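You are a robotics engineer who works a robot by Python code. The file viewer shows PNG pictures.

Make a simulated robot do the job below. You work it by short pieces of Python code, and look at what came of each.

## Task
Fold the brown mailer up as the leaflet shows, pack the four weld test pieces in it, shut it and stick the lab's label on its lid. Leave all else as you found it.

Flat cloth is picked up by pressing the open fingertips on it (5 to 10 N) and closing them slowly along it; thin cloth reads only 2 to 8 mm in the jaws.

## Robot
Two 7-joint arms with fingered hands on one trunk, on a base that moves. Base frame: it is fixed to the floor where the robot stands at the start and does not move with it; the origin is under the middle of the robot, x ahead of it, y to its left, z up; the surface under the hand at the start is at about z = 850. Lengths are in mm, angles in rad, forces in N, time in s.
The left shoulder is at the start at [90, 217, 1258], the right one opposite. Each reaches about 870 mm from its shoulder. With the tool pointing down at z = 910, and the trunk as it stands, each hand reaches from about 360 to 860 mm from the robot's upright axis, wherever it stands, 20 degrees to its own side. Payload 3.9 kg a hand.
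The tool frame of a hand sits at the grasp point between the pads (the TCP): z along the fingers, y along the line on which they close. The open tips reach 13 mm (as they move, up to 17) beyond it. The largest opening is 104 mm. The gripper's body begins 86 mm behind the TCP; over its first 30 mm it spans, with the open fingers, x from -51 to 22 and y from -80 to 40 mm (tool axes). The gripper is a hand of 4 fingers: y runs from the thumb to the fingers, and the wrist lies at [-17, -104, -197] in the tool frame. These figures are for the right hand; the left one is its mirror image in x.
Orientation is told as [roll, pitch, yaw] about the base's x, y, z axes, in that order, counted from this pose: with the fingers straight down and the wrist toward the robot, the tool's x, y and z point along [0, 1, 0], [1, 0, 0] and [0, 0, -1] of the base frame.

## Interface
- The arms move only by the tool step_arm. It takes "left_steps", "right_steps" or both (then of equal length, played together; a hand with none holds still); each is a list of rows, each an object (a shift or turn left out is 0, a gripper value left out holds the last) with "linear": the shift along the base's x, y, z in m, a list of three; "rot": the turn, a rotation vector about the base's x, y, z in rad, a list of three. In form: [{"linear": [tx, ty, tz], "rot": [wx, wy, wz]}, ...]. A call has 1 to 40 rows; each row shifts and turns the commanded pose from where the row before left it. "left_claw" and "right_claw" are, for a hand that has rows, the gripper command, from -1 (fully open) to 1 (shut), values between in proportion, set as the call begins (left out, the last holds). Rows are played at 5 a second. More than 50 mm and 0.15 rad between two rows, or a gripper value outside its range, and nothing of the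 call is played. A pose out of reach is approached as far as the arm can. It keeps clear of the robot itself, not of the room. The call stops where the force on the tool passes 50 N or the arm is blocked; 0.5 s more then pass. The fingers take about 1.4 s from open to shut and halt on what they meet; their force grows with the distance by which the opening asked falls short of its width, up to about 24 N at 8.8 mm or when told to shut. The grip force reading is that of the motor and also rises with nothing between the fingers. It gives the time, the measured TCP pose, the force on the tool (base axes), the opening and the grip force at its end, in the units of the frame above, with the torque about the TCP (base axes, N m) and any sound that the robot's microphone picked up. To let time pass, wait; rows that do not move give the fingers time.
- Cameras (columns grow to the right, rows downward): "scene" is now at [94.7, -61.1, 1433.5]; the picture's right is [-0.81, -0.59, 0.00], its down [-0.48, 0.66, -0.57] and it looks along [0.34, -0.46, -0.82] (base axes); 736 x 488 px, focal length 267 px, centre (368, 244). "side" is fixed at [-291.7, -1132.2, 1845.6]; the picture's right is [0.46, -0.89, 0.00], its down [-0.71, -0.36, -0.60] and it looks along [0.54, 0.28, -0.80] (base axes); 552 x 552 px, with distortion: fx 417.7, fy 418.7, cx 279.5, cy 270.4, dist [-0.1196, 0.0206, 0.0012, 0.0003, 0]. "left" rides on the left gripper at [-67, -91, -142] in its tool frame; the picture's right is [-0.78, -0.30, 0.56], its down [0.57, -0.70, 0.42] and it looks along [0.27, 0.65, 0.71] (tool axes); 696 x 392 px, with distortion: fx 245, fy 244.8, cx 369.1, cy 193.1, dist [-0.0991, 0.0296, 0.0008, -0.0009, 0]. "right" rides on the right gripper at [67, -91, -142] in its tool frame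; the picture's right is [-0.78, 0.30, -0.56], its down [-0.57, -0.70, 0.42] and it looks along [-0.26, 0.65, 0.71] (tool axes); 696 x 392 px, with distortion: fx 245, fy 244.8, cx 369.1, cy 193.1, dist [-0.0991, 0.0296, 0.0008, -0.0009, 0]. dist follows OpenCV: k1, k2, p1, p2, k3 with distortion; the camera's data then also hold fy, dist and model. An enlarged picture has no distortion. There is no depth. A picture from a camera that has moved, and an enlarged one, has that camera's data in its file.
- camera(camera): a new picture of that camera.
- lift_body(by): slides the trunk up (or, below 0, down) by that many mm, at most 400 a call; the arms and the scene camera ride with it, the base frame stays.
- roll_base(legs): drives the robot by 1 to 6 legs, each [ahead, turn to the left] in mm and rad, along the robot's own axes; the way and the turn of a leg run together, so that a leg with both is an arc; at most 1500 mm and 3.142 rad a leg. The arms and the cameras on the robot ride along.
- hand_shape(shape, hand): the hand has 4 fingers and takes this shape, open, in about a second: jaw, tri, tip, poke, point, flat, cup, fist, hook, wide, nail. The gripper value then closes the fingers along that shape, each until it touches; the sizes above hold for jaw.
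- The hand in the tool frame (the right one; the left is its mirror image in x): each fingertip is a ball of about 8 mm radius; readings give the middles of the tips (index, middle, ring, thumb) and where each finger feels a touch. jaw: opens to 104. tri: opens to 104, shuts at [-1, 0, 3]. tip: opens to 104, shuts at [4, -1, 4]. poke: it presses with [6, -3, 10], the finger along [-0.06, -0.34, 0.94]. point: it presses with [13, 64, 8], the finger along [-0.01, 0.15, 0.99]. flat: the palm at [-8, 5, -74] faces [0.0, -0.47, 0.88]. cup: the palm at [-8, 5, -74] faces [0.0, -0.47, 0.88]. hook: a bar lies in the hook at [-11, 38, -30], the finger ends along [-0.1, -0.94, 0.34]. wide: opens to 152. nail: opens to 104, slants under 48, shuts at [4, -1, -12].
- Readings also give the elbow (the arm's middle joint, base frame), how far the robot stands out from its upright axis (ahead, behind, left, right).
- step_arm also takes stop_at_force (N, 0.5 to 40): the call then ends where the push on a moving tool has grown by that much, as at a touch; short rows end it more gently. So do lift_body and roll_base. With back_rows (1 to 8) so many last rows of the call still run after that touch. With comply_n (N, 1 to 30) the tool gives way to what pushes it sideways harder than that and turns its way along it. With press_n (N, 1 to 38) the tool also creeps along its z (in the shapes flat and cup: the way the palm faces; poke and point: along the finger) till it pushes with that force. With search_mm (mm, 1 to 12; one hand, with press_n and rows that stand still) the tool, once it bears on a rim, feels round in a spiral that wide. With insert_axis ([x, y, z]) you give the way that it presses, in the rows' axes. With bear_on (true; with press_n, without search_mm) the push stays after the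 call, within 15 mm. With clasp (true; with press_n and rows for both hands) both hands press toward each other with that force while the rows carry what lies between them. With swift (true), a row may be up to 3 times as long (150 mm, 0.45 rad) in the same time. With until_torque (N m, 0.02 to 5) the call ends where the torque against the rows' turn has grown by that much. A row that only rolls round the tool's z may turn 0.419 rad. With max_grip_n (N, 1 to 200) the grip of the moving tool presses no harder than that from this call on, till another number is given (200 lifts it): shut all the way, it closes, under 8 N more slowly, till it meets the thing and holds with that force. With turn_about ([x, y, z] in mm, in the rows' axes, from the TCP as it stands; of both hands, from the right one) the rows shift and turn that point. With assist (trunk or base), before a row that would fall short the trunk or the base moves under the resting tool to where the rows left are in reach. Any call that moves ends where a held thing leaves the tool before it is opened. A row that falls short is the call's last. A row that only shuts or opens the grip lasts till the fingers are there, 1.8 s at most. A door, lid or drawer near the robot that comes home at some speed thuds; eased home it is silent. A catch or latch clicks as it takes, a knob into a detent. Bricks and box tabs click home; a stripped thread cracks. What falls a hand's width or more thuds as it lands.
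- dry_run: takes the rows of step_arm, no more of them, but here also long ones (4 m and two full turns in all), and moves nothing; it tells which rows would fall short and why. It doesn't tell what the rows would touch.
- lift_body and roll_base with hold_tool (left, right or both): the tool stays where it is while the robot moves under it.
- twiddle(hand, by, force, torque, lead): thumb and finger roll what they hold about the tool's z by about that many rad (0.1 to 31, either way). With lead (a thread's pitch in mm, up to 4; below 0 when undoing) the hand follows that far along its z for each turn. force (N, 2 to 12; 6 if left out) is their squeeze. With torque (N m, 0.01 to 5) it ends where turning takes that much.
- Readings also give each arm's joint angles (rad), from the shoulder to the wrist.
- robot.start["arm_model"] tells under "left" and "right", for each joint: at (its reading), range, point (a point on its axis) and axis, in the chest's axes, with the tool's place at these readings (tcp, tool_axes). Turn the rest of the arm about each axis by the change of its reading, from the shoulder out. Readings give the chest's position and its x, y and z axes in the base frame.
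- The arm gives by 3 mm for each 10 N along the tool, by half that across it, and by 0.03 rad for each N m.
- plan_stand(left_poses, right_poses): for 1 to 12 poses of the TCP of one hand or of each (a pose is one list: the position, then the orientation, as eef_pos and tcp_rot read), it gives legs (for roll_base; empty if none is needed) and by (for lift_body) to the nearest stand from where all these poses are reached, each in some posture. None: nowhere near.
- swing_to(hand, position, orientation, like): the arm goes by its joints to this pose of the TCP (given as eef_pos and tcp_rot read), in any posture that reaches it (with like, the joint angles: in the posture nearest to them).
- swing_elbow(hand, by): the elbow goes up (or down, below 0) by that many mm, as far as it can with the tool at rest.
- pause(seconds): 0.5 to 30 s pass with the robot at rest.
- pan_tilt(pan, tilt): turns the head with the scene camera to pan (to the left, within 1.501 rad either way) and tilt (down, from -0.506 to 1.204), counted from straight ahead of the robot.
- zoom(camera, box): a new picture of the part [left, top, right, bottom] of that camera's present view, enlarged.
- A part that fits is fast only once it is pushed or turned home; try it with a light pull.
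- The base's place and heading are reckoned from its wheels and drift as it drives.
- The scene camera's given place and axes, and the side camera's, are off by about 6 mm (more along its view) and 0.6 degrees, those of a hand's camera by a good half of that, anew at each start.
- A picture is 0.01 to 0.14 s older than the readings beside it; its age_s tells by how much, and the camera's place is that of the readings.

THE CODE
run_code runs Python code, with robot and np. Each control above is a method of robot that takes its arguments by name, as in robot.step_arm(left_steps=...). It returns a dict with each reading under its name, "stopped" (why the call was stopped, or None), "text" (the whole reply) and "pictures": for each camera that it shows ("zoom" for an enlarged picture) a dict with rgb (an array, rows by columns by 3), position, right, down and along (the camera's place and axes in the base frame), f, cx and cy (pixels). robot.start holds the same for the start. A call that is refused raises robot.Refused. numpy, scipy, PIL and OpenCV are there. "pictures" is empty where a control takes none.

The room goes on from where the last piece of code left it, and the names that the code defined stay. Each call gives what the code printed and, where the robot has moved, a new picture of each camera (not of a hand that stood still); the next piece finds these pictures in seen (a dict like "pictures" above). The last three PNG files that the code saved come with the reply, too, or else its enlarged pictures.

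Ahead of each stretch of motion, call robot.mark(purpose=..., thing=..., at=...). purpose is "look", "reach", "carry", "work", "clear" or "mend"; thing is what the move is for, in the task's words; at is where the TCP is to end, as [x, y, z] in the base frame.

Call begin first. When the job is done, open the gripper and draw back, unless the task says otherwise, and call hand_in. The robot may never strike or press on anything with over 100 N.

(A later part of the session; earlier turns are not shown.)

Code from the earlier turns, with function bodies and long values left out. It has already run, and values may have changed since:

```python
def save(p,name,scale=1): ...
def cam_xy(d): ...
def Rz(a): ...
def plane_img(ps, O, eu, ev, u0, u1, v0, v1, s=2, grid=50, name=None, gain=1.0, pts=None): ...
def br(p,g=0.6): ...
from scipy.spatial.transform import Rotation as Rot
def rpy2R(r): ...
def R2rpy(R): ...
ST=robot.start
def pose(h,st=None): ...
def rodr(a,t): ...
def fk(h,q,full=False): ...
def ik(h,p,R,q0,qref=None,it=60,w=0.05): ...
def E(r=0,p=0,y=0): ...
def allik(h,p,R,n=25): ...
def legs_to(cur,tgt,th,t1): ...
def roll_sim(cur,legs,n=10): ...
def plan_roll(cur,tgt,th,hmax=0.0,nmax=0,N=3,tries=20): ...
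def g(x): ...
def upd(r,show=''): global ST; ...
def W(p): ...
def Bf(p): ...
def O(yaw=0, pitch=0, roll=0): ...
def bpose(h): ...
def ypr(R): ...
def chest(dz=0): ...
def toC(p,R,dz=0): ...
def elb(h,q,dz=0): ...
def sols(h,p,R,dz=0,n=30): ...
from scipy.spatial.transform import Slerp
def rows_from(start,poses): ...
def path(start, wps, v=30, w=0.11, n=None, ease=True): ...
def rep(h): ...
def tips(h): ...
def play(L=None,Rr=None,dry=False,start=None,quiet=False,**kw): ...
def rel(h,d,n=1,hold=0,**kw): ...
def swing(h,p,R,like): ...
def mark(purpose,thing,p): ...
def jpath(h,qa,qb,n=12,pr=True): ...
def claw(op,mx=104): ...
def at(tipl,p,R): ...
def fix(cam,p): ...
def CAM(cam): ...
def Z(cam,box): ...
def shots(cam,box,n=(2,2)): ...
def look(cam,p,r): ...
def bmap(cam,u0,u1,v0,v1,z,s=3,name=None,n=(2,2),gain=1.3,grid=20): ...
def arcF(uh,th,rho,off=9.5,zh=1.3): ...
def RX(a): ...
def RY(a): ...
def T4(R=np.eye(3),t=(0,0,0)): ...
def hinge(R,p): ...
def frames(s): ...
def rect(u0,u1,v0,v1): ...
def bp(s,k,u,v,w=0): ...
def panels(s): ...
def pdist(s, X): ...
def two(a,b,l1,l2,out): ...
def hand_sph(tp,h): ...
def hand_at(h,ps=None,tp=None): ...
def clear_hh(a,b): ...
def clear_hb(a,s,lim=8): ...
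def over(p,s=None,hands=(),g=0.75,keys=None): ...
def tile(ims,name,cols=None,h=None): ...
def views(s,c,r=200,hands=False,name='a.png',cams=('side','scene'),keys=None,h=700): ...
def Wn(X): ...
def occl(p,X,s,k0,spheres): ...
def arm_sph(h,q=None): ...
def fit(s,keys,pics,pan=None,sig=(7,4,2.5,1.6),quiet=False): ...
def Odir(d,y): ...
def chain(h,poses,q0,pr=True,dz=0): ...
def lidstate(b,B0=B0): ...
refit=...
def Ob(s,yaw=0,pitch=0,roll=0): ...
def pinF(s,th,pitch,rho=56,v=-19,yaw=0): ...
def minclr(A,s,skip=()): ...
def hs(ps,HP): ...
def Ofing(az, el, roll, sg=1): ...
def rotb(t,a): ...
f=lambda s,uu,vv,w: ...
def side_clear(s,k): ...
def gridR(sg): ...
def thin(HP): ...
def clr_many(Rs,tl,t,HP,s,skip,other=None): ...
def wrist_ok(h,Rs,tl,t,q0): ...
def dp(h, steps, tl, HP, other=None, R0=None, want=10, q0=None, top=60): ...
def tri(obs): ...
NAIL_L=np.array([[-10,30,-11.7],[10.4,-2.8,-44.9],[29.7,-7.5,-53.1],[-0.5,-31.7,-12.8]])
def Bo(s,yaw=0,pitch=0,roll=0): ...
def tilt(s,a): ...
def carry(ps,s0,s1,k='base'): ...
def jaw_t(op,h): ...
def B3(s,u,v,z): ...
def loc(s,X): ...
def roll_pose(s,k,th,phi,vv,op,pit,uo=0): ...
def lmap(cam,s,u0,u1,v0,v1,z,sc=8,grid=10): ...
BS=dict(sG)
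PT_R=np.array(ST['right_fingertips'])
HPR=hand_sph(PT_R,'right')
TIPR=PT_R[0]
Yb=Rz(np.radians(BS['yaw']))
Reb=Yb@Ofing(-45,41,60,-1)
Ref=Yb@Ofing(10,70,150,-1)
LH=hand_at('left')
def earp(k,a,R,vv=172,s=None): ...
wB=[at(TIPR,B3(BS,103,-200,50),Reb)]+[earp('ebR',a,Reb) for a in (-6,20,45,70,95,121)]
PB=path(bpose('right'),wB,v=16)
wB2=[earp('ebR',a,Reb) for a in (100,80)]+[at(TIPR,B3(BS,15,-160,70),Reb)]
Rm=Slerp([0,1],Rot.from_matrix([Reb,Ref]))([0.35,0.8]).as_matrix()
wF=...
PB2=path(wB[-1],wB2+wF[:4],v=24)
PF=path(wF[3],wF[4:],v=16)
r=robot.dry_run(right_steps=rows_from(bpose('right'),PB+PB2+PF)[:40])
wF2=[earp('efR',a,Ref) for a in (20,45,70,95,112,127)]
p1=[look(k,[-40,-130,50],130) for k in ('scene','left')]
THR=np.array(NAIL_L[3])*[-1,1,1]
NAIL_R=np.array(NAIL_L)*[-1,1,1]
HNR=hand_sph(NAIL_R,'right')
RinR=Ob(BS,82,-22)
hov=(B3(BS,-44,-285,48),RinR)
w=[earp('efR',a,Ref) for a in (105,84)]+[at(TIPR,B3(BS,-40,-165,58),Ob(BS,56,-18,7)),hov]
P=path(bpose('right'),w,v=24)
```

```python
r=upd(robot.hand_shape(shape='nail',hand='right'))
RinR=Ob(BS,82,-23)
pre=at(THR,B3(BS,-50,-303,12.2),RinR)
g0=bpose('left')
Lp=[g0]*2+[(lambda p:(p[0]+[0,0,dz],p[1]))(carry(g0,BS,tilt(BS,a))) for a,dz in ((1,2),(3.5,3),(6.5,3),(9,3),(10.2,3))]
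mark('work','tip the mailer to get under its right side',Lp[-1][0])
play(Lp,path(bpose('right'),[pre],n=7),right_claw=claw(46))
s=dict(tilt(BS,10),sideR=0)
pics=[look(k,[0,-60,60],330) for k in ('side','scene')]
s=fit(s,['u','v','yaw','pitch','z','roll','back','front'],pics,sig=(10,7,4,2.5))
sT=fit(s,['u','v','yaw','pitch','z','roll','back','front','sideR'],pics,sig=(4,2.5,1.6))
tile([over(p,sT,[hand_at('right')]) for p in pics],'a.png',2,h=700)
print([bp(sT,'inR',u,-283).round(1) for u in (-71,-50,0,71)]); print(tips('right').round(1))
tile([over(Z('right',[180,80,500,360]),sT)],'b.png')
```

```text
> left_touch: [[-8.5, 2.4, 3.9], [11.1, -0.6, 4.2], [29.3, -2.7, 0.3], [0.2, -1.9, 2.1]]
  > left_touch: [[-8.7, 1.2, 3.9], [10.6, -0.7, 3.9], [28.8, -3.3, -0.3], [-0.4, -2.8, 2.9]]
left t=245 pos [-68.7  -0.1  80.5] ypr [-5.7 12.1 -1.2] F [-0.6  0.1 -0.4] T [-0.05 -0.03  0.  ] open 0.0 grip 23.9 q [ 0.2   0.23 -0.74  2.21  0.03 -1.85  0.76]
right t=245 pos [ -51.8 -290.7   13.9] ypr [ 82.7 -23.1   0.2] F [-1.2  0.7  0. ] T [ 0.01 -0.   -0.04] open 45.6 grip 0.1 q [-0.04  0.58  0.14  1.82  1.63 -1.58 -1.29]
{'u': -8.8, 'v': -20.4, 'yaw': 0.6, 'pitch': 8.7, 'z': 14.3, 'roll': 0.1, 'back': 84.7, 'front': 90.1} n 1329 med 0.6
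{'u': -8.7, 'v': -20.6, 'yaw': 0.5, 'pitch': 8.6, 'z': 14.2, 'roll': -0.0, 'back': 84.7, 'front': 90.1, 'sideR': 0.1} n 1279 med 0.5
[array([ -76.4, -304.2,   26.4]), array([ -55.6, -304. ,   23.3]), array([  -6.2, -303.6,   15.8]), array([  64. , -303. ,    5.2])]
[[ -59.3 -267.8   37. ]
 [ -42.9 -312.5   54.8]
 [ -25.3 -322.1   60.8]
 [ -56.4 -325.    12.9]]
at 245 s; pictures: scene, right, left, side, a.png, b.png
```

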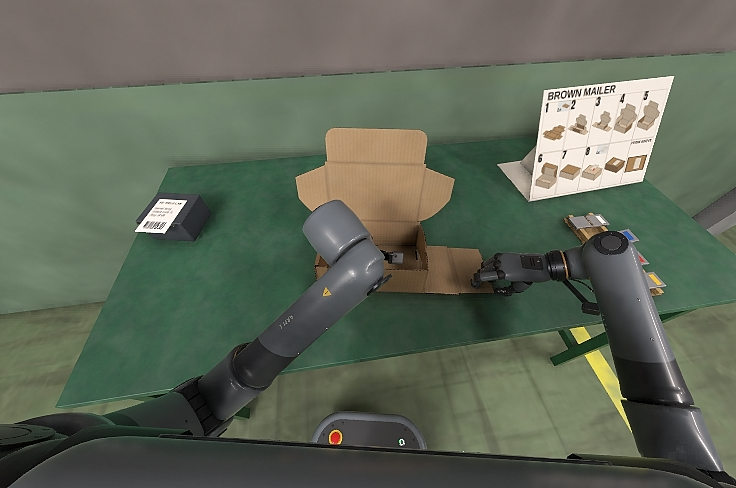

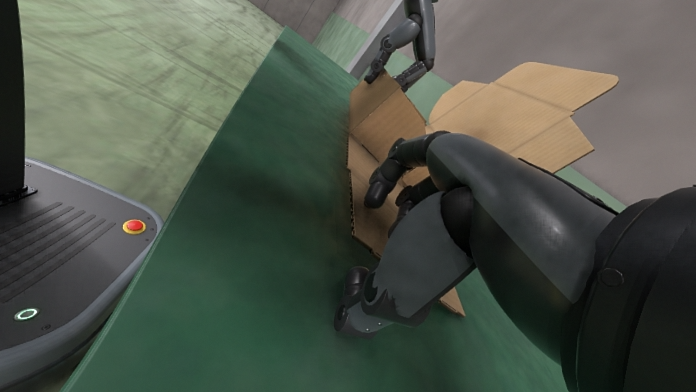

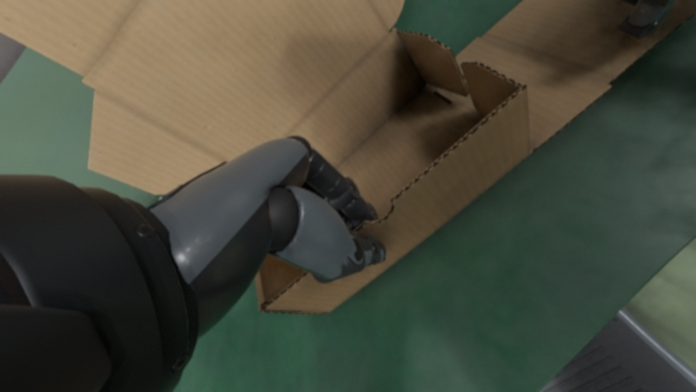

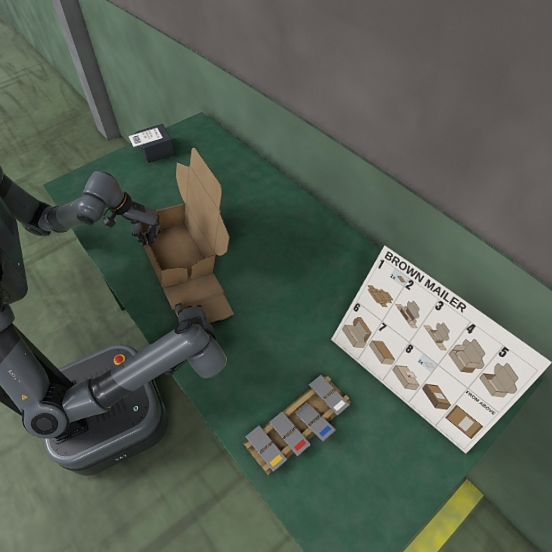

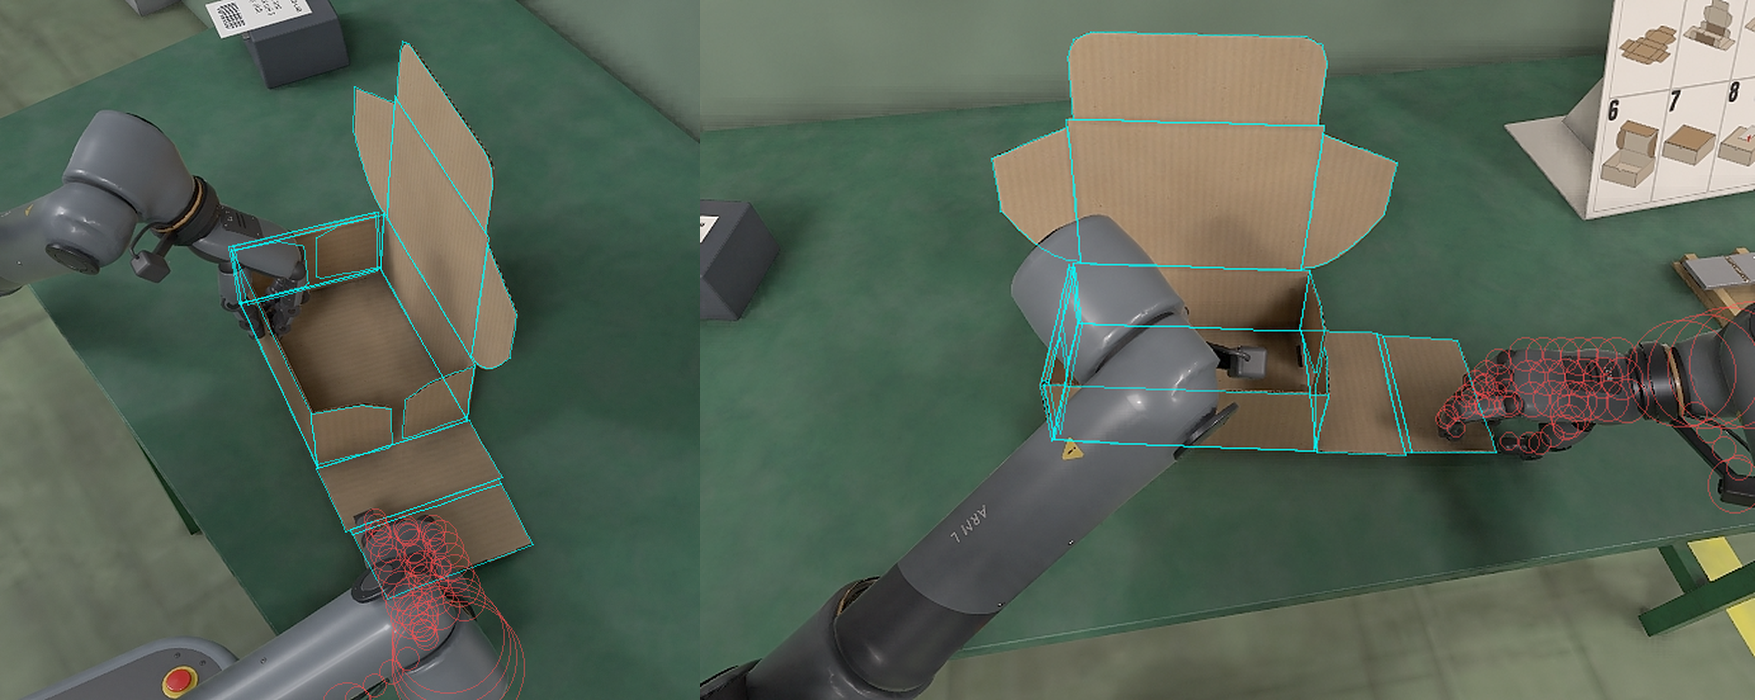

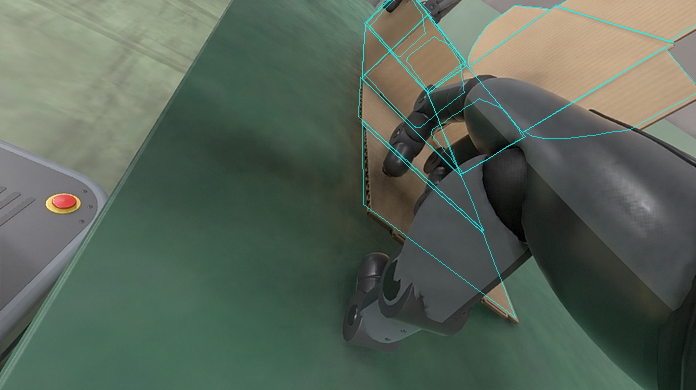

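```python
w=[at(THR,[-57,-312,12],RinR),at(THR,[-55,-287,12.2],RinR)]
p,R=bpose('left')
mark('reach','under the right side panel',w[-1][0])
r=play(path((p,R),[(p+[1,0,4],R)],n=2),path(bpose('right'),w,n=5),stop_at_force=6)
print(tips('right').round(1))
save(Z('right',[180,80,500,360]),'b.png')
if not r['stopped']:
    sF=dict(BS,u=-9,v=-20.3,yaw=0.6,front=88)
    dn=(np.array([-82.,0.2,58.]),O(-5.4,1,0))
    wS=[];sqS=[]
    for th,inn,vv,yw in ((8,6,267,82),(20,10,266,83),(40,12,264,85),(60,12,263,88),(75,12,262,90),(88,14,262,90)):
        s=dict(sF,sideR=th,inR=inn); wS.append(at(THR,bp(s,'inR',-44 if th<10 else -40,-vv,-9.3),Ob(s,yw,-21))); sqS.append(s)
    mark('carry','mailer back onto the table',dn[0])
    play(path(bpose('left'),[dn],n=5),path(bpose('right'),[wS[0]],n=5))
    r=upd(robot.step_arm(left_steps=[{'linear':[0,0,0]}]*2,press_n=9,bear_on=True)); rep('left')
    BS=dict(sqS[0]); refit(['u','v','yaw','back','front','sideR','inR'],c=[0,-100,70],r=260,hands=True)
    print(side_clear(BS,'R'), [clear_hh(hs(p,HNR),hand_at('left'))[0] for p in wS])
    r=robot.dry_run(right_steps=rows_from(bpose('right'),path(bpose('right'),wS[1:],v=20))); print(r['text'].split('\n')[0])
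```

```text
> left_touch: [[-7.4, 1.2, 4.0], [11.2, -1.7, 4.8], [29.1, -3.1, -0.1], [0.7, -3.2, 2.5]]
  > right_touch: [-, -, -, [-3.7, -43.8, -24.8]]
left t=247 pos [-69.6   2.4  83.6] ypr [-5.5 12.1 -0.9] F [-0.   4.3  0.5] T [ 0.07 -0.04 -0.02] open 0.0 grip 23.9 q [ 0.21  0.22 -0.74  2.22  0.03 -1.86  0.75]
right t=247 pos [ -49.6 -253.5   11.3] ypr [ 82.7 -22.9   0.1] F [-0.1 -3.8  0.4] T [ 0.03 -0.01  0.03] open 47.8 grip 0.1 q [-0.04  0.54  0.08  1.88  1.57 -1.52 -1.23]
[[ -56.  -229.2   33.4]
 [ -40.8 -275.1   52.3]
 [ -23.1 -284.6   58.3]
 [ -54.2 -287.8   10.5]]
  > left_touch: [[-8.0, 1.2, 3.6], [10.1, -1.0, 4.9], [29.1, -4.0, -1.8], [-0.2, -3.4, 2.8]]
  > right_touch: [-, -, -, [0.5, -40.4, -30.3]]
left t=249 pos [-82.3  -1.   59.2] ypr [-5.4  1.1  0.1] F [-0.3  4.7  0.6] T [-0.04 -0.01  0.07] open 0.0 grip 24.0 q [ 0.07  0.34 -0.89  2.27 -0.2  -1.62  0.84]
right t=249 pos [ -46.8 -251.4   21.4] ypr [ 82.7 -21.4  -0.3] F [-0.1 -3.7 -0.3] T [0.   0.01 0.02] open 47.0 grip 0.1 q [-0.03  0.55  0.07  1.9   1.55 -1.52 -1.2 ]
  > left_touch: [[-8.3, 0.8, 4.1], [9.6, -1.0, 4.4], [28.8, -4.1, -1.0], [0.0, -2.8, 3.7]]
  > right_touch: [-, -, -, [1.3, -40.8, -31.0]]
left t=250 pos [-82.5  -0.2  56.1] ypr [-5.2  1.  -0.1] F [-1.8  4.3  8.6] T [-0.05  0.04  0.05] open 0.0 grip 23.6 q [ 0.06  0.35 -0.89  2.26 -0.21 -1.61  0.84]
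{'u': -9.1, 'v': -17.2, 'yaw': 2.3, 'back': 85.1, 'front': 88.5, 'sideR': 10.6, 'inR': 6.1} n 1269 med 0.8
[(50, np.float64(42.0), np.float64(12.7)), (60, np.float64(21.9), np.float64(17.0)), (70, np.float64(12.9), np.float64(11.9)), (80, np.float64(10.6), np.float64(10.6)), (90, np.float64(9.8), np.float64(9.8))] [np.float64(183.7), np.float64(170.8), np.float64(141.8), np.float64(105.4), np.float64(74.8), np.float64(45.2)]
every row is in reach
at 250 s; pictures: scene, right, left, side, b.png, a.png
```

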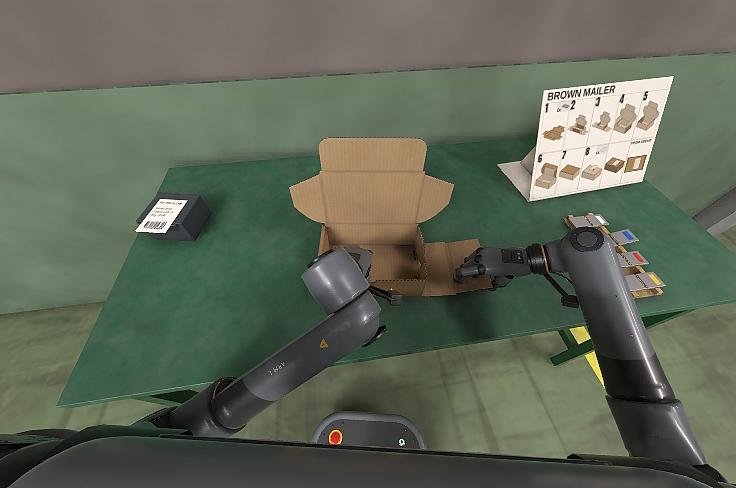

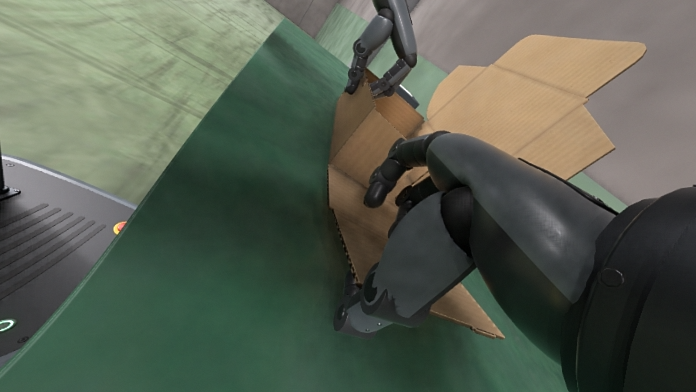

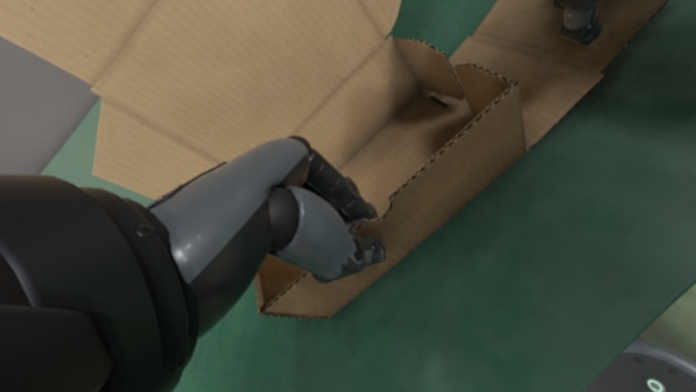

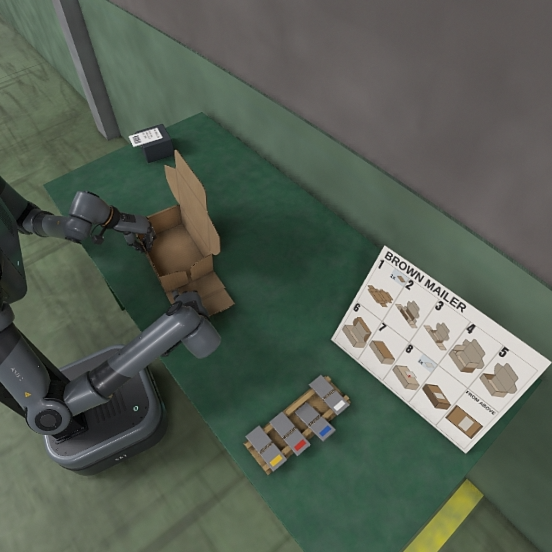

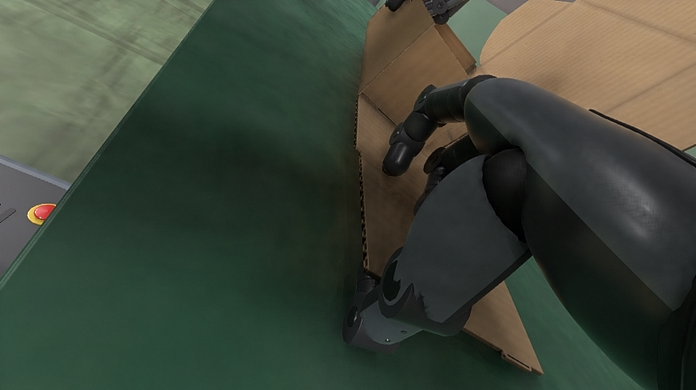

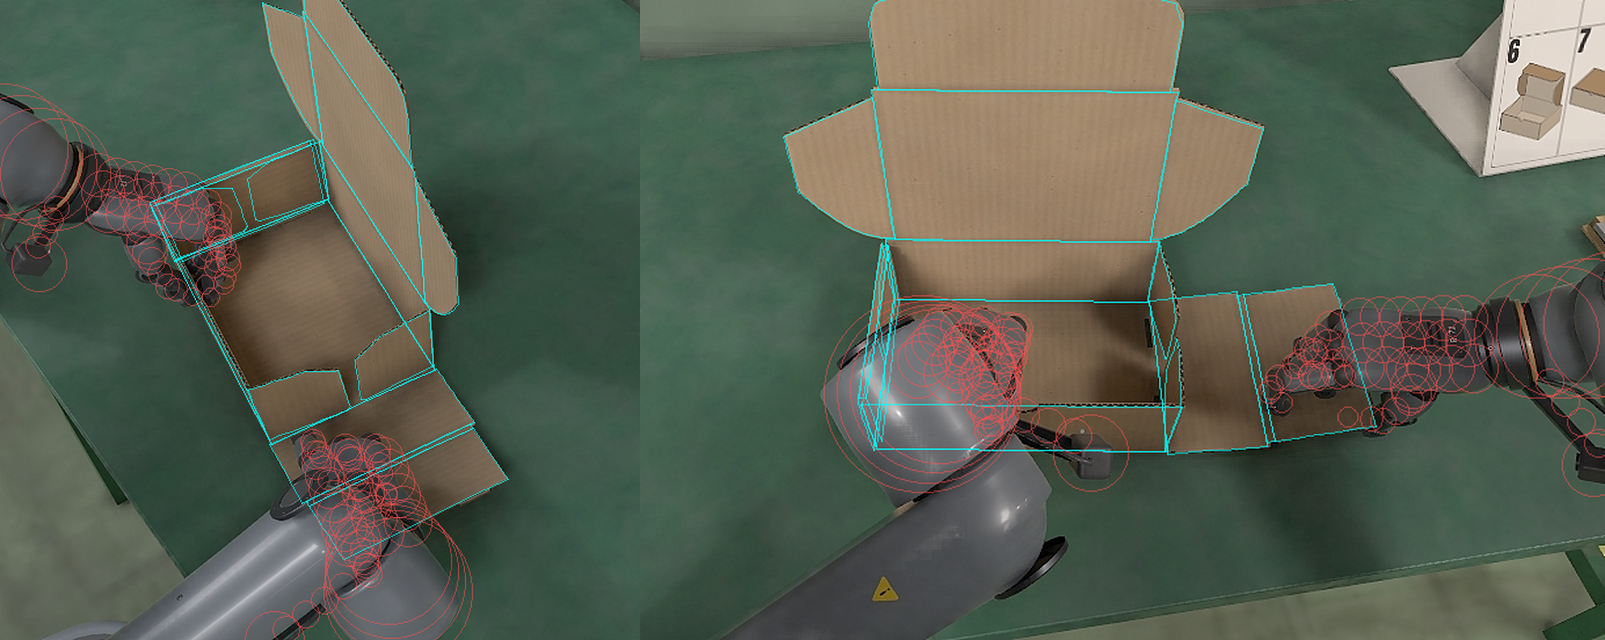

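```python
sF=dict(BS)
wS=[];sqS=[]
for th,inn,vv,yw in ((20,10,268,83),(40,12,265,85),(60,12,263,88),(75,12,262,90),(88,14,262,90)):
    s=dict(sF,sideR=th,inR=inn); wS.append(at(THR,bp(s,'inR',-46 if th<30 else -40,-vv,-9.3),Ob(s,yw,-21))); sqS.append(s)
mark('work','right side wall up',wS[-1][0])
play(None,path(bpose('right'),wS,v=20)); rep('left')
BS=dict(sqS[-1],efR=90,ebR=90); refit(['u','v','yaw','sideR','inR','front','back'],c=[-10,-60,70],r=240,hands=False)
tile([br(look(k,B3(BS,0,-115,60),120),.8) for k in ('scene','left','side')],'b.png',3,h=480)
```

```text
> left_touch: [[-7.8, 1.4, 3.8], [9.6, 0.2, 4.1], [29.7, -3.8, -0.1], [0.4, -2.8, 2.8]]
  > right_touch: [-, -, -, [-4.6, -26.1, -5.5]]
right t=253 pos [ -44.8 -105.3  141.8] ypr [ 92.3 -20.6   0.1] F [-0.8 -1.6 -0.3] T [ 0.    0.   -0.01] open 48.0 grip 0.0 q [ 0.25  0.5  -0.16  2.12  1.5  -1.55 -0.79]
left t=253 pos [-82.7  -0.5  55.8] ypr [-5.3  0.9 -0.2] F [-1.2  3.8  8.5] T [ 0.02 -0.01  0.09] open 0.0 grip 24.4 q [ 0.06  0.35 -0.89  2.26 -0.21 -1.61  0.84]
{'u': -9.3, 'v': -17.7, 'yaw': 2.6, 'sideR': 87.2, 'inR': 17.6, 'front': 88.7, 'back': 85.0} n 984 med 0.6
at 253 s; pictures: scene, right, side, a.png, b.png
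```

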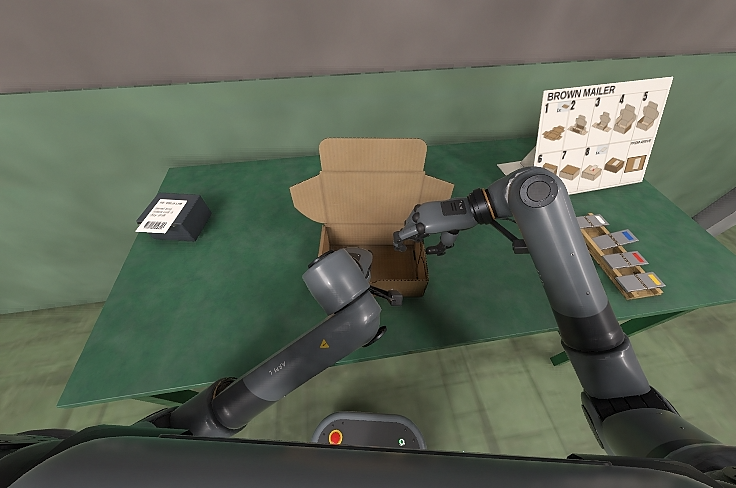

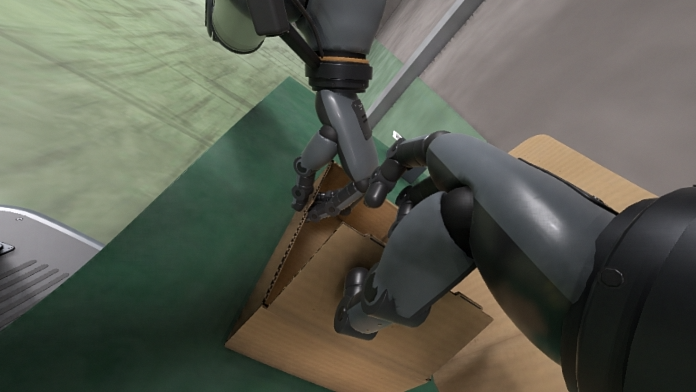

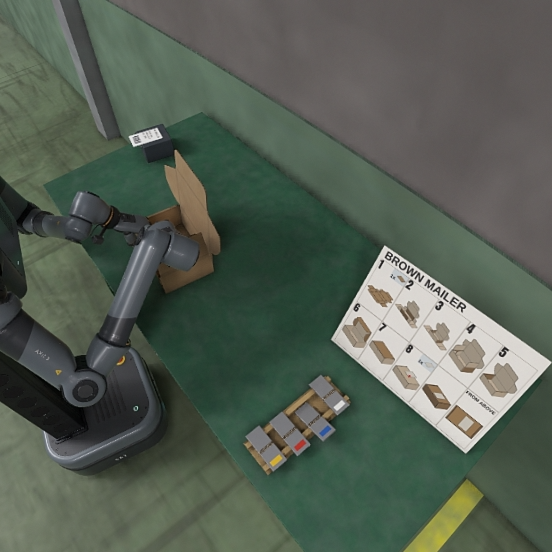

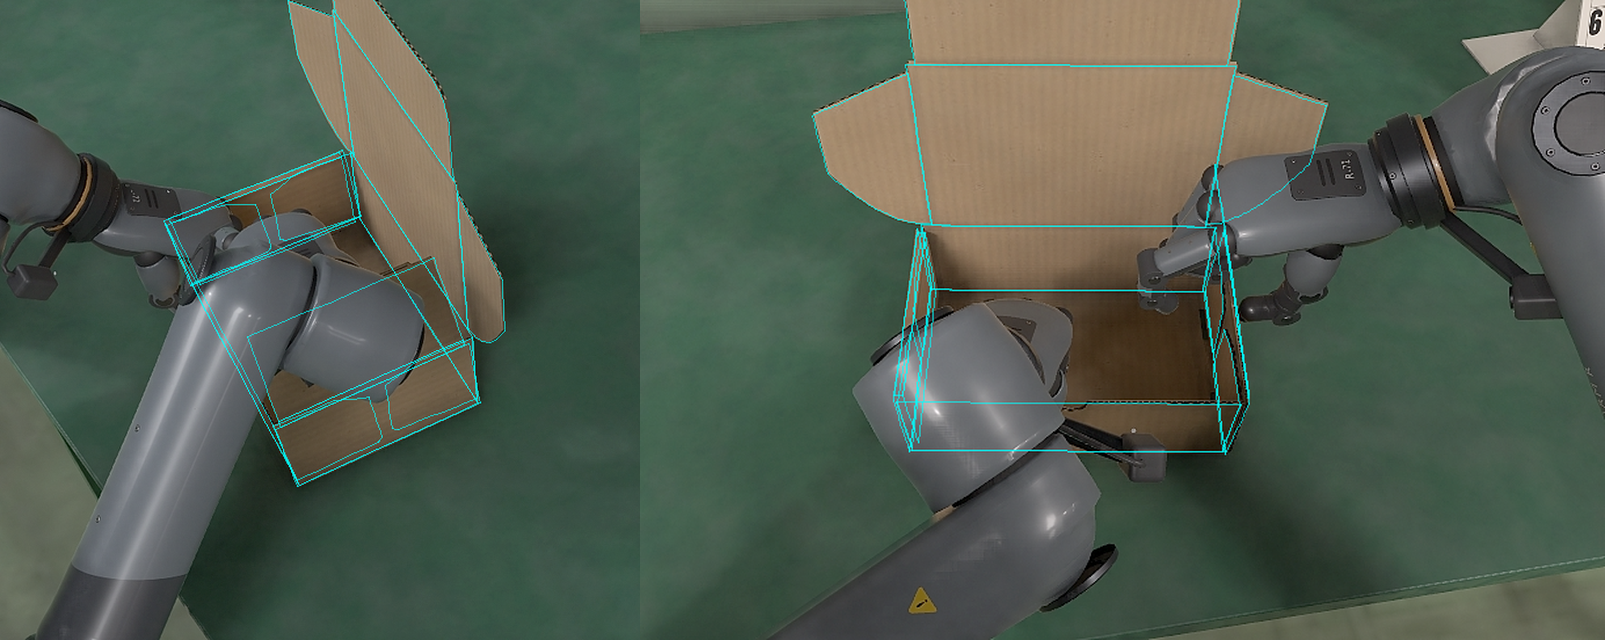

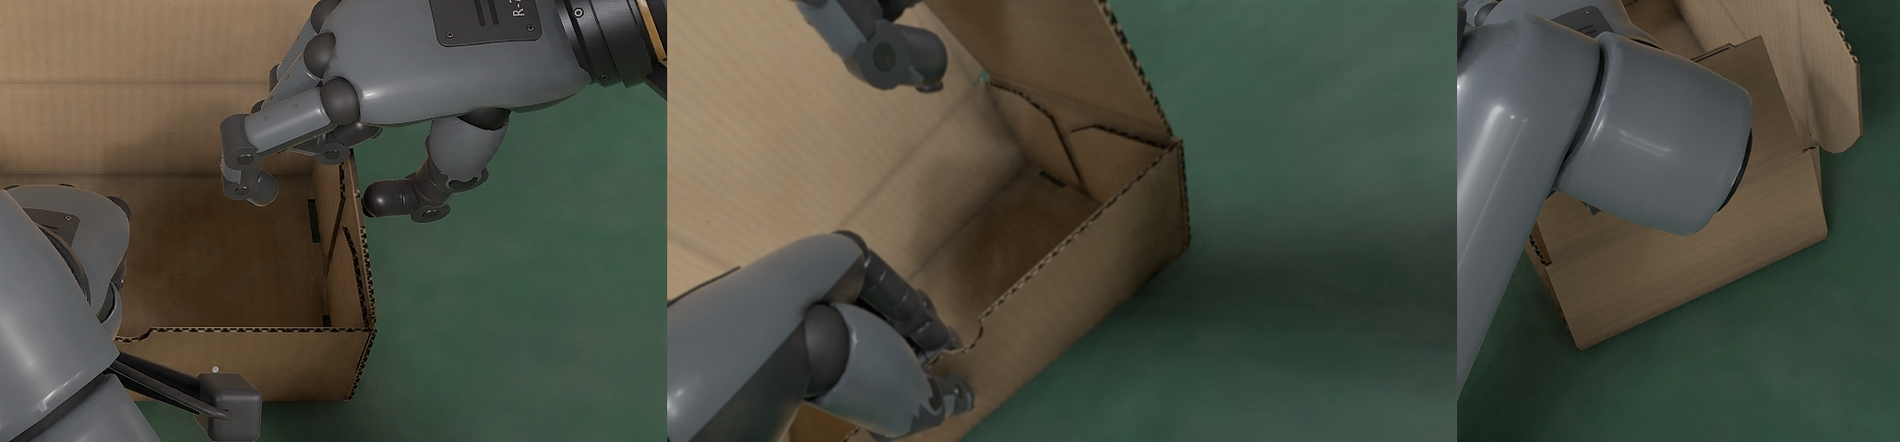

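```python
w=[]
for th,inn,vv in ((75,12,263),(60,6,264),(44,2,266)):
    s=dict(BS,sideR=th,inR=inn); w.append(at(THR,bp(s,'inR',-38,-vv,-9.3),Ob(s,90,-21)))
w+= [(B3(BS,-28,-230,128),Ob(BS,90,-21)),(B3(BS,-13,-280,146),Ob(BS,90,-20))]
P=path(bpose('right'),w,v=19)
print(len(P),[minclr(hs(p,HNR),dict(BS,sideR=49,inR=5)) for p in P[-6:]])
r=robot.dry_run(right_steps=rows_from(bpose('right'),P)); print(r['text'].split('\n')[0])
if 'every row' in r['text']:
    mark('reach','behind the right inner wall',w[-1][0])
    play(None,P)
    r=upd(robot.hand_shape(shape='jaw',hand='right')); rep('right')
    s=dict(BS,sideR=49,inR=5)
    pics=[look(k,[-10,-130,70],220) for k in ('side','scene')]
    BS=fit(s,['sideR','inR','u','v','yaw'],pics,sig=(10,7,4,2.5,1.6))
    tile([over(p,BS,[hand_at('right')]) for p in pics],'a.png',2,h=640)
    print(loc(BS,bp(BS,'inR',0,-283)),loc(BS,tips('right')).round())
```

```text
14 [(7.6, 'inR-mid'), (17.2, 'inR-idxtip'), (18.7, 'inR-idxtip'), (25.8, 'inR-idxtip'), (34.5, 'inR-idxtip'), (42.5, 'inR-idxtip')]
every row is in reach
  > left_touch: [[-7.9, 1.4, 3.9], [9.8, -0.8, 4.3], [29.4, -4.3, 0.9], [0.0, -3.8, 3.2]]
right t=256 pos [  -7.8 -298.2  145.1] ypr [ 92.7 -20.1  -0.1] F [-0.7 -0.   0.7] T [-0.01  0.    0.01] open 48.0 grip 0.1 q [ 0.26  0.77  0.13  1.78  1.83 -1.76 -1.1 ]
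  > left_touch: [[-8.3, 0.4, 4.9], [9.9, -1.2, 4.2], [29.1, -3.9, 0.1], [0.1, -3.5, 2.4]]
right t=257 pos [  -7.8 -297.9  145.1] ypr [ 92.5 -19.9  -0. ] F [ 0.4 -0.1  0.8] T [ 0.    0.01 -0.02] open 92.8 grip 0.0 q [ 0.26  0.77  0.13  1.78  1.83 -1.76 -1.1 ]
{'sideR': 50.2, 'inR': 3.2, 'u': -9.5, 'v': -18.7, 'yaw': 2.7} n 1172 med 0.9
[-3.15324000e-15 -2.21008487e+02  1.28910627e+02] [[ -23. -228.  158.]
 [  -0. -228.  158.]
 [  23. -227.  162.]
 [ -11. -335.  124.]]
at 258 s; pictures: scene, right, side, a.png
```

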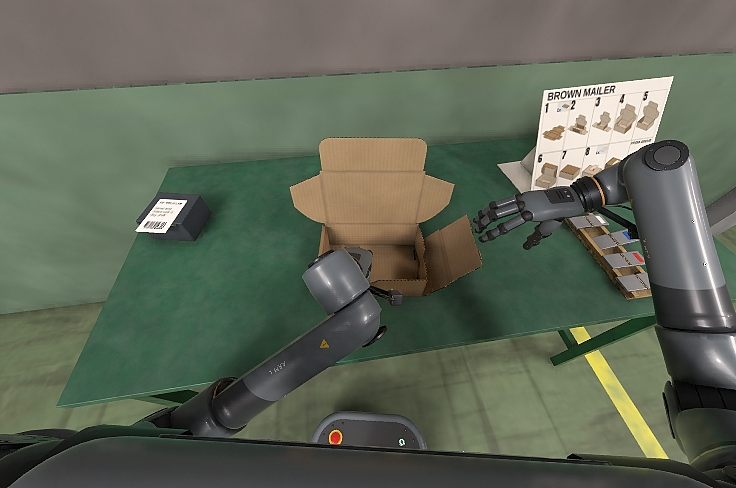

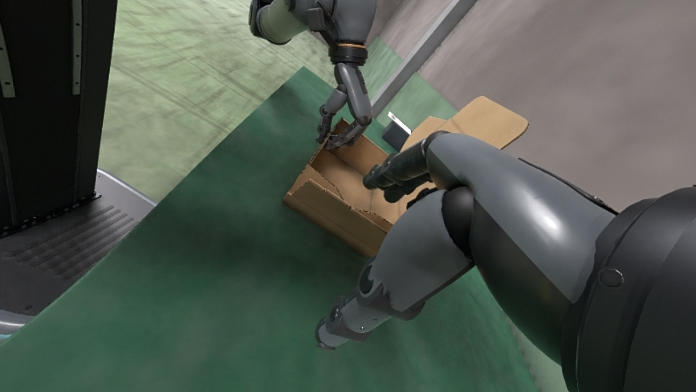

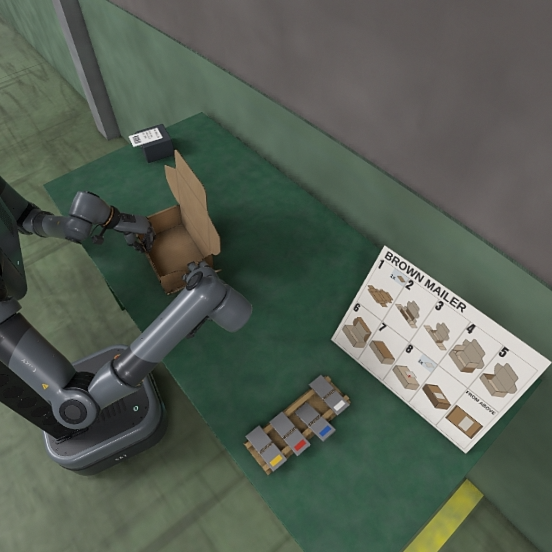

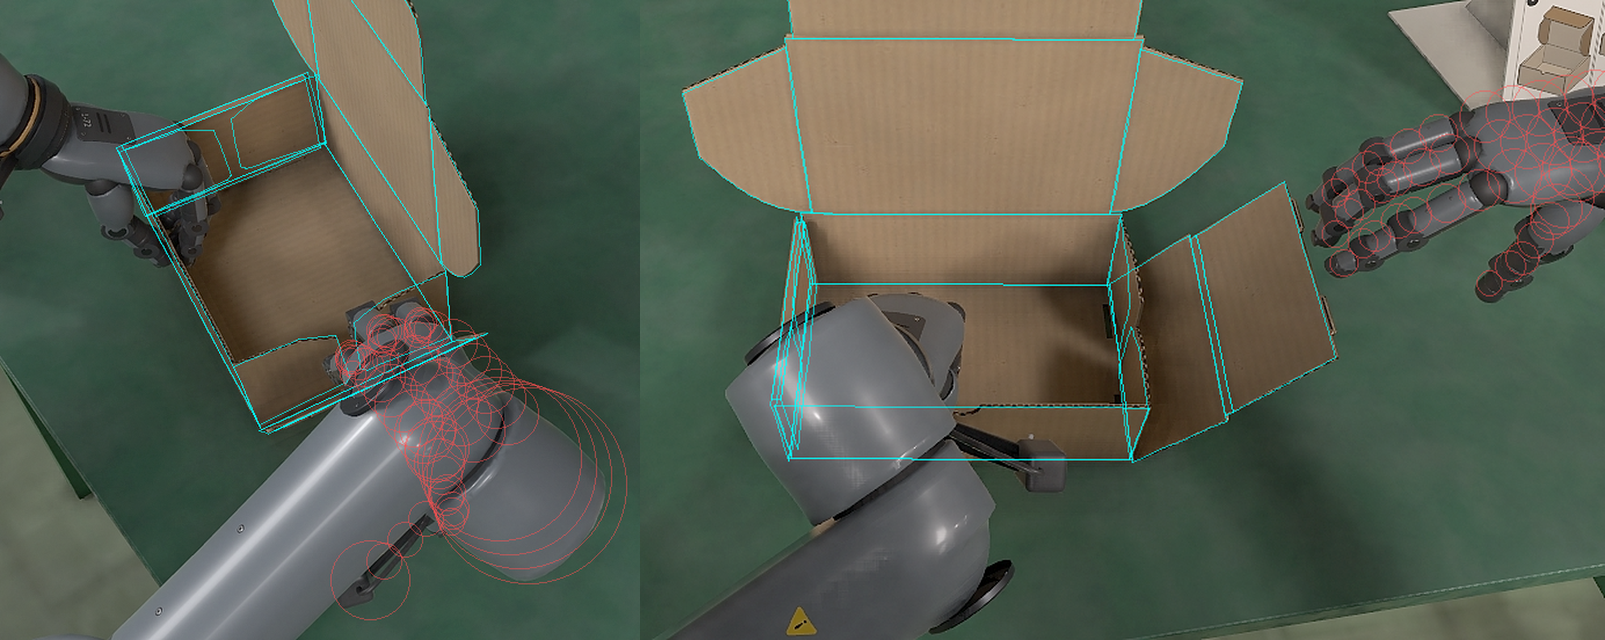

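```python
Rj=Ob(BS,90,-20)
w=[(B3(BS,-11,-282,133),Rj),(B3(BS,-11,-277,111),Rj)]
for th,phi,vv,op,pit in ((61,7,274,64,-20),(76,10,272,64,-20),(89,16,271,64,-20),(90,45,268,64,-20),(90,70,266,64,-20),(90,90,266,64,-18),(90,108,266,64,-12)):
    w.append(roll_pose(BS,'R',th,phi,vv,op,pit)[0])
P=path(bpose('right'),w,v=16); HH=hand_sph(jaw_t(64,'right'),'right')
print(len(P),min(clear_hh(hs(p,HH),hand_at('left')) for p in P))
r=robot.dry_run(right_steps=rows_from(bpose('right'),P)); print(r['text'].split('\n')[0])
if 'every row' in r['text']:
    mark('work','roll the right inner wall over',w[-1][0])
    play(None,P,right_claw=claw(63))
    rep('left'); print(loc(BS,tips('right')).round(1))
    s=dict(BS,sideR=90,inR=108)
    pics=[look(k,B3(BS,0,-95,60),140) for k in ('side','scene','left')]
    BS=fit(s,['sideR','inR','u','v','yaw'],pics[:2],sig=(5,2.5,1.6))
    tile([over(p,BS) for p in pics],'a.png',3,h=560)
```

```text
19 (np.float64(44.1), 'idx', 'idx')
every row is in reach
  > left_touch: [[-8.2, 2.4, 3.6], [10.0, -1.2, 4.3], [28.7, -4.0, -0.4], [0.4, -2.2, 3.5]]
  > right_touch: [-, [-11.0, 38.1, 13.0], -, -]
right t=264 pos [ -16.5 -114.7   71. ] ypr [ 92.8 -12.5  -0.2] F [-0.4 -0.6  2. ] T [0.08 0.01 0.04] open 65.1 grip 0.1 q [ 0.31  0.59 -0.33  1.96  1.42 -1.44 -0.89]
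left t=264 pos [-82.2  -1.1  56.9] ypr [-5.3  0.9 -0.2] F [-1.6  3.6  9. ] T [-0.02 -0.    0.13] open 0.0 grip 24.1 q [ 0.06  0.35 -0.89  2.26 -0.21 -1.61  0.84]
[[ -22.   -55.9   75.8]
 [  -0.6  -55.5   75.1]
 [  20.9  -56.9   80. ]
 [ -11.3 -134.5   59. ]]
{'sideR': 88.6, 'inR': 105.2, 'u': -8.9, 'v': -19.1, 'yaw': 2.5} n 464 med 0.7
at 264 s; pictures: scene, right, side, a.png
```

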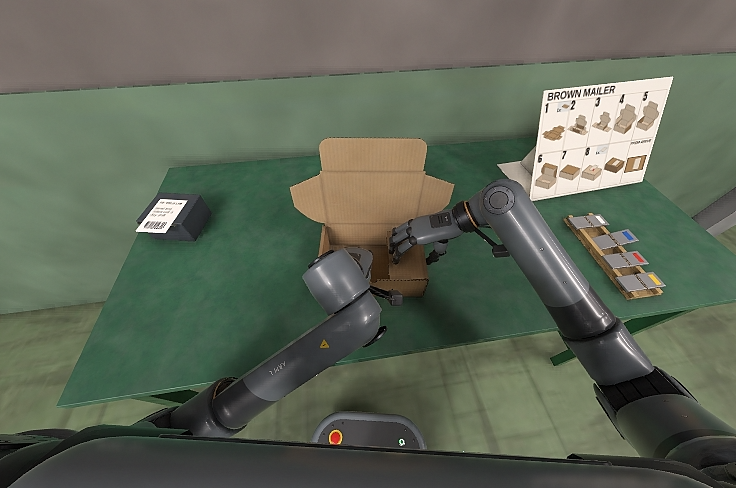

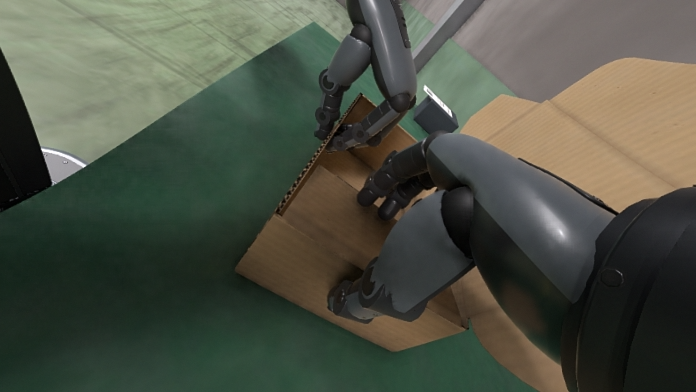

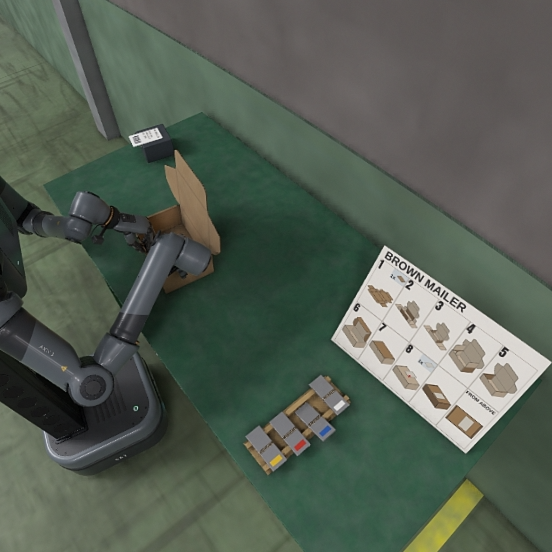

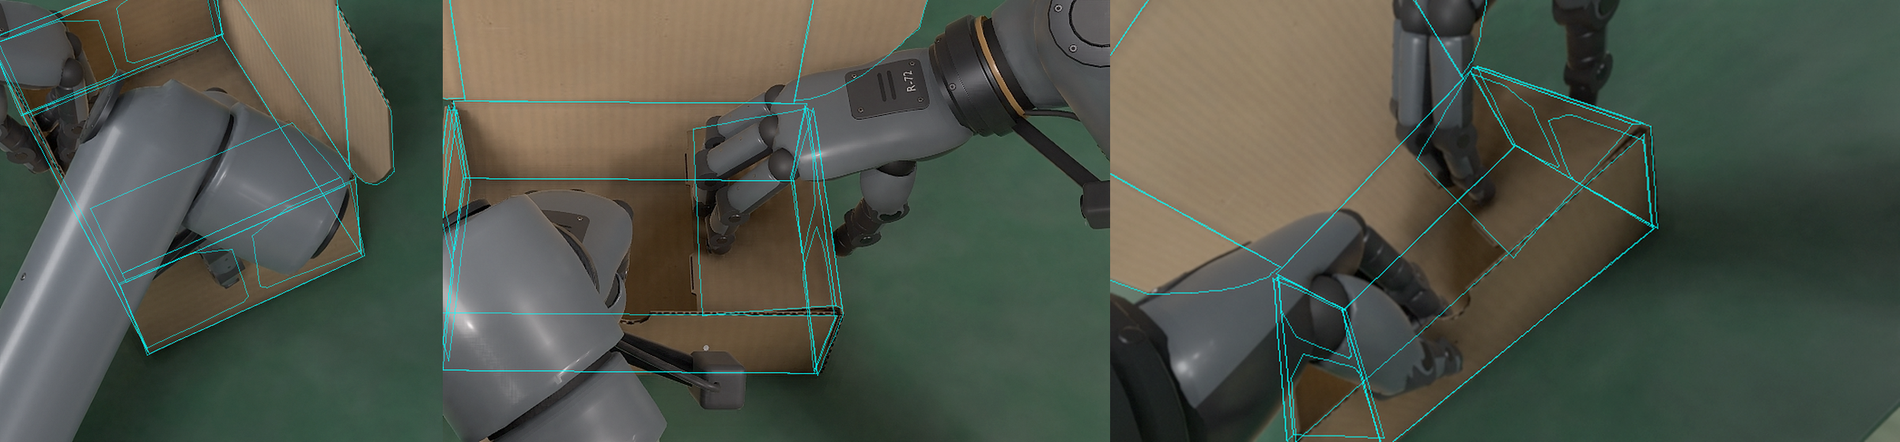

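```python
for phi,vv,op,pit,n in ((135,266,48,-6,3),(160,264,30,-2,2)):
    ps=roll_pose(BS,'R',90,phi,vv,op,pit)[0]; ps=(ps[0]+[0,-1.5,0],ps[1])
    mark('work','roll the right inner wall over',ps[0])
    play(None,path(bpose('right'),[ps],n=n),right_claw=claw(op-2))
    print(loc(BS,tips('right')).round(1))
ps=(B3(BS,-12,-118,31),Ob(BS,90,0))
mark('work','tabs of the right wall into their slots',ps[0])
r=play(None,path(bpose('right'),[ps],n=2)+[ps]*5,right_claw=1)
print(loc(BS,tips('right')).round(1)); rep('left')
ims=[lmap(k,BS,-85,85,-135,-85,z,5) for k,z in (('scene',2.5),('left',2.5),('scene',82),('left',82))]
tile(ims,'a.png',4)
```

```text
> left_touch: [[-7.5, 2.3, 3.7], [9.9, -1.3, 3.8], [28.9, -3.6, -0.1], [0.6, -2.6, 3.3]]
  > right_touch: [[10.4, 31.4, 9.7], [-11.1, 31.2, 8.8], [-32.9, 28.4, 5.7], [-0.3, -23.7, 3.6]]
right t=265 pos [ -14.  -119.8   48. ] ypr [92.4 -5.9  0. ] F [ 0.5 -0.5  1.9] T [ 0.06 -0.01 -0.01] open 53.3 grip 4.8 q [ 0.34  0.6  -0.41  1.95  1.32 -1.44 -0.86]
[[ -19.5  -63.9   47.7]
 [   0.9  -64.2   47.5]
 [  22.5  -68.4   51.3]
 [  -9.7 -131.6   42.4]]
STOPPED: stopped in row 2 (right hand): the held thing left the tool; the commanded pose is now the measured one
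  > left_touch: [[-8.2, 1.9, 3.5], [9.3, -0.6, 3.5], [28.7, -4.0, 0.4], [0.2, -3.3, 3.1]]
  > right_touch: [[9.6, 20.7, 6.8], [-10.9, 22.7, 7.7], -, [1.2, -14.8, 3.5]]
right t=267 pos [ -16.9 -128.7   33. ] ypr [92.5 -1.8  0.2] F [-0.5 -0.2 -0.2] T [-0.   -0.01 -0.02] open 36.4 grip 6.7 q [ 0.34  0.62 -0.45  1.94  1.27 -1.45 -0.84]
[[ -22.   -82.5   29.9]
 [  -2.2  -81.3   30.3]
 [  19.1  -79.7   33.1]
 [ -14.3 -131.2   29.6]]
  > left_touch: [[-7.8, 1.9, 3.7], [10.2, -0.8, 4.0], [28.9, -4.2, 0.3], [-0.2, -3.4, 3.5]]
  > right_touch: [[8.6, 16.1, 5.4], [-10.9, 16.2, 5.5], [-30.9, 16.1, 2.2], [1.1, -7.4, 1.6]]
right t=269 pos [ -16.9 -136.9   31.7] ypr [92.4 -0.5  0.2] F [-1.8  3.4  0.9] T [ 0.11  0.01 -0.01] open 24.7 grip 23.0 q [ 0.34  0.63 -0.45  1.94  1.26 -1.46 -0.84]
[[ -21.4  -96.2   28.1]
 [  -2.4  -96.    27.5]
 [  18.1  -95.4   31.7]
 [ -14.7 -131.1   30.5]]
left t=269 pos [-81.7  -2.3  56.2] ypr [-5.3  0.7 -0.2] F [ 1.  -1.   7.1] T [-0.01 -0.03  0.12] open 0.0 grip 24.1 q [ 0.07  0.34 -0.89  2.26 -0.21 -1.61  0.84]
at 270 s; pictures: scene, right, side, a.png
```

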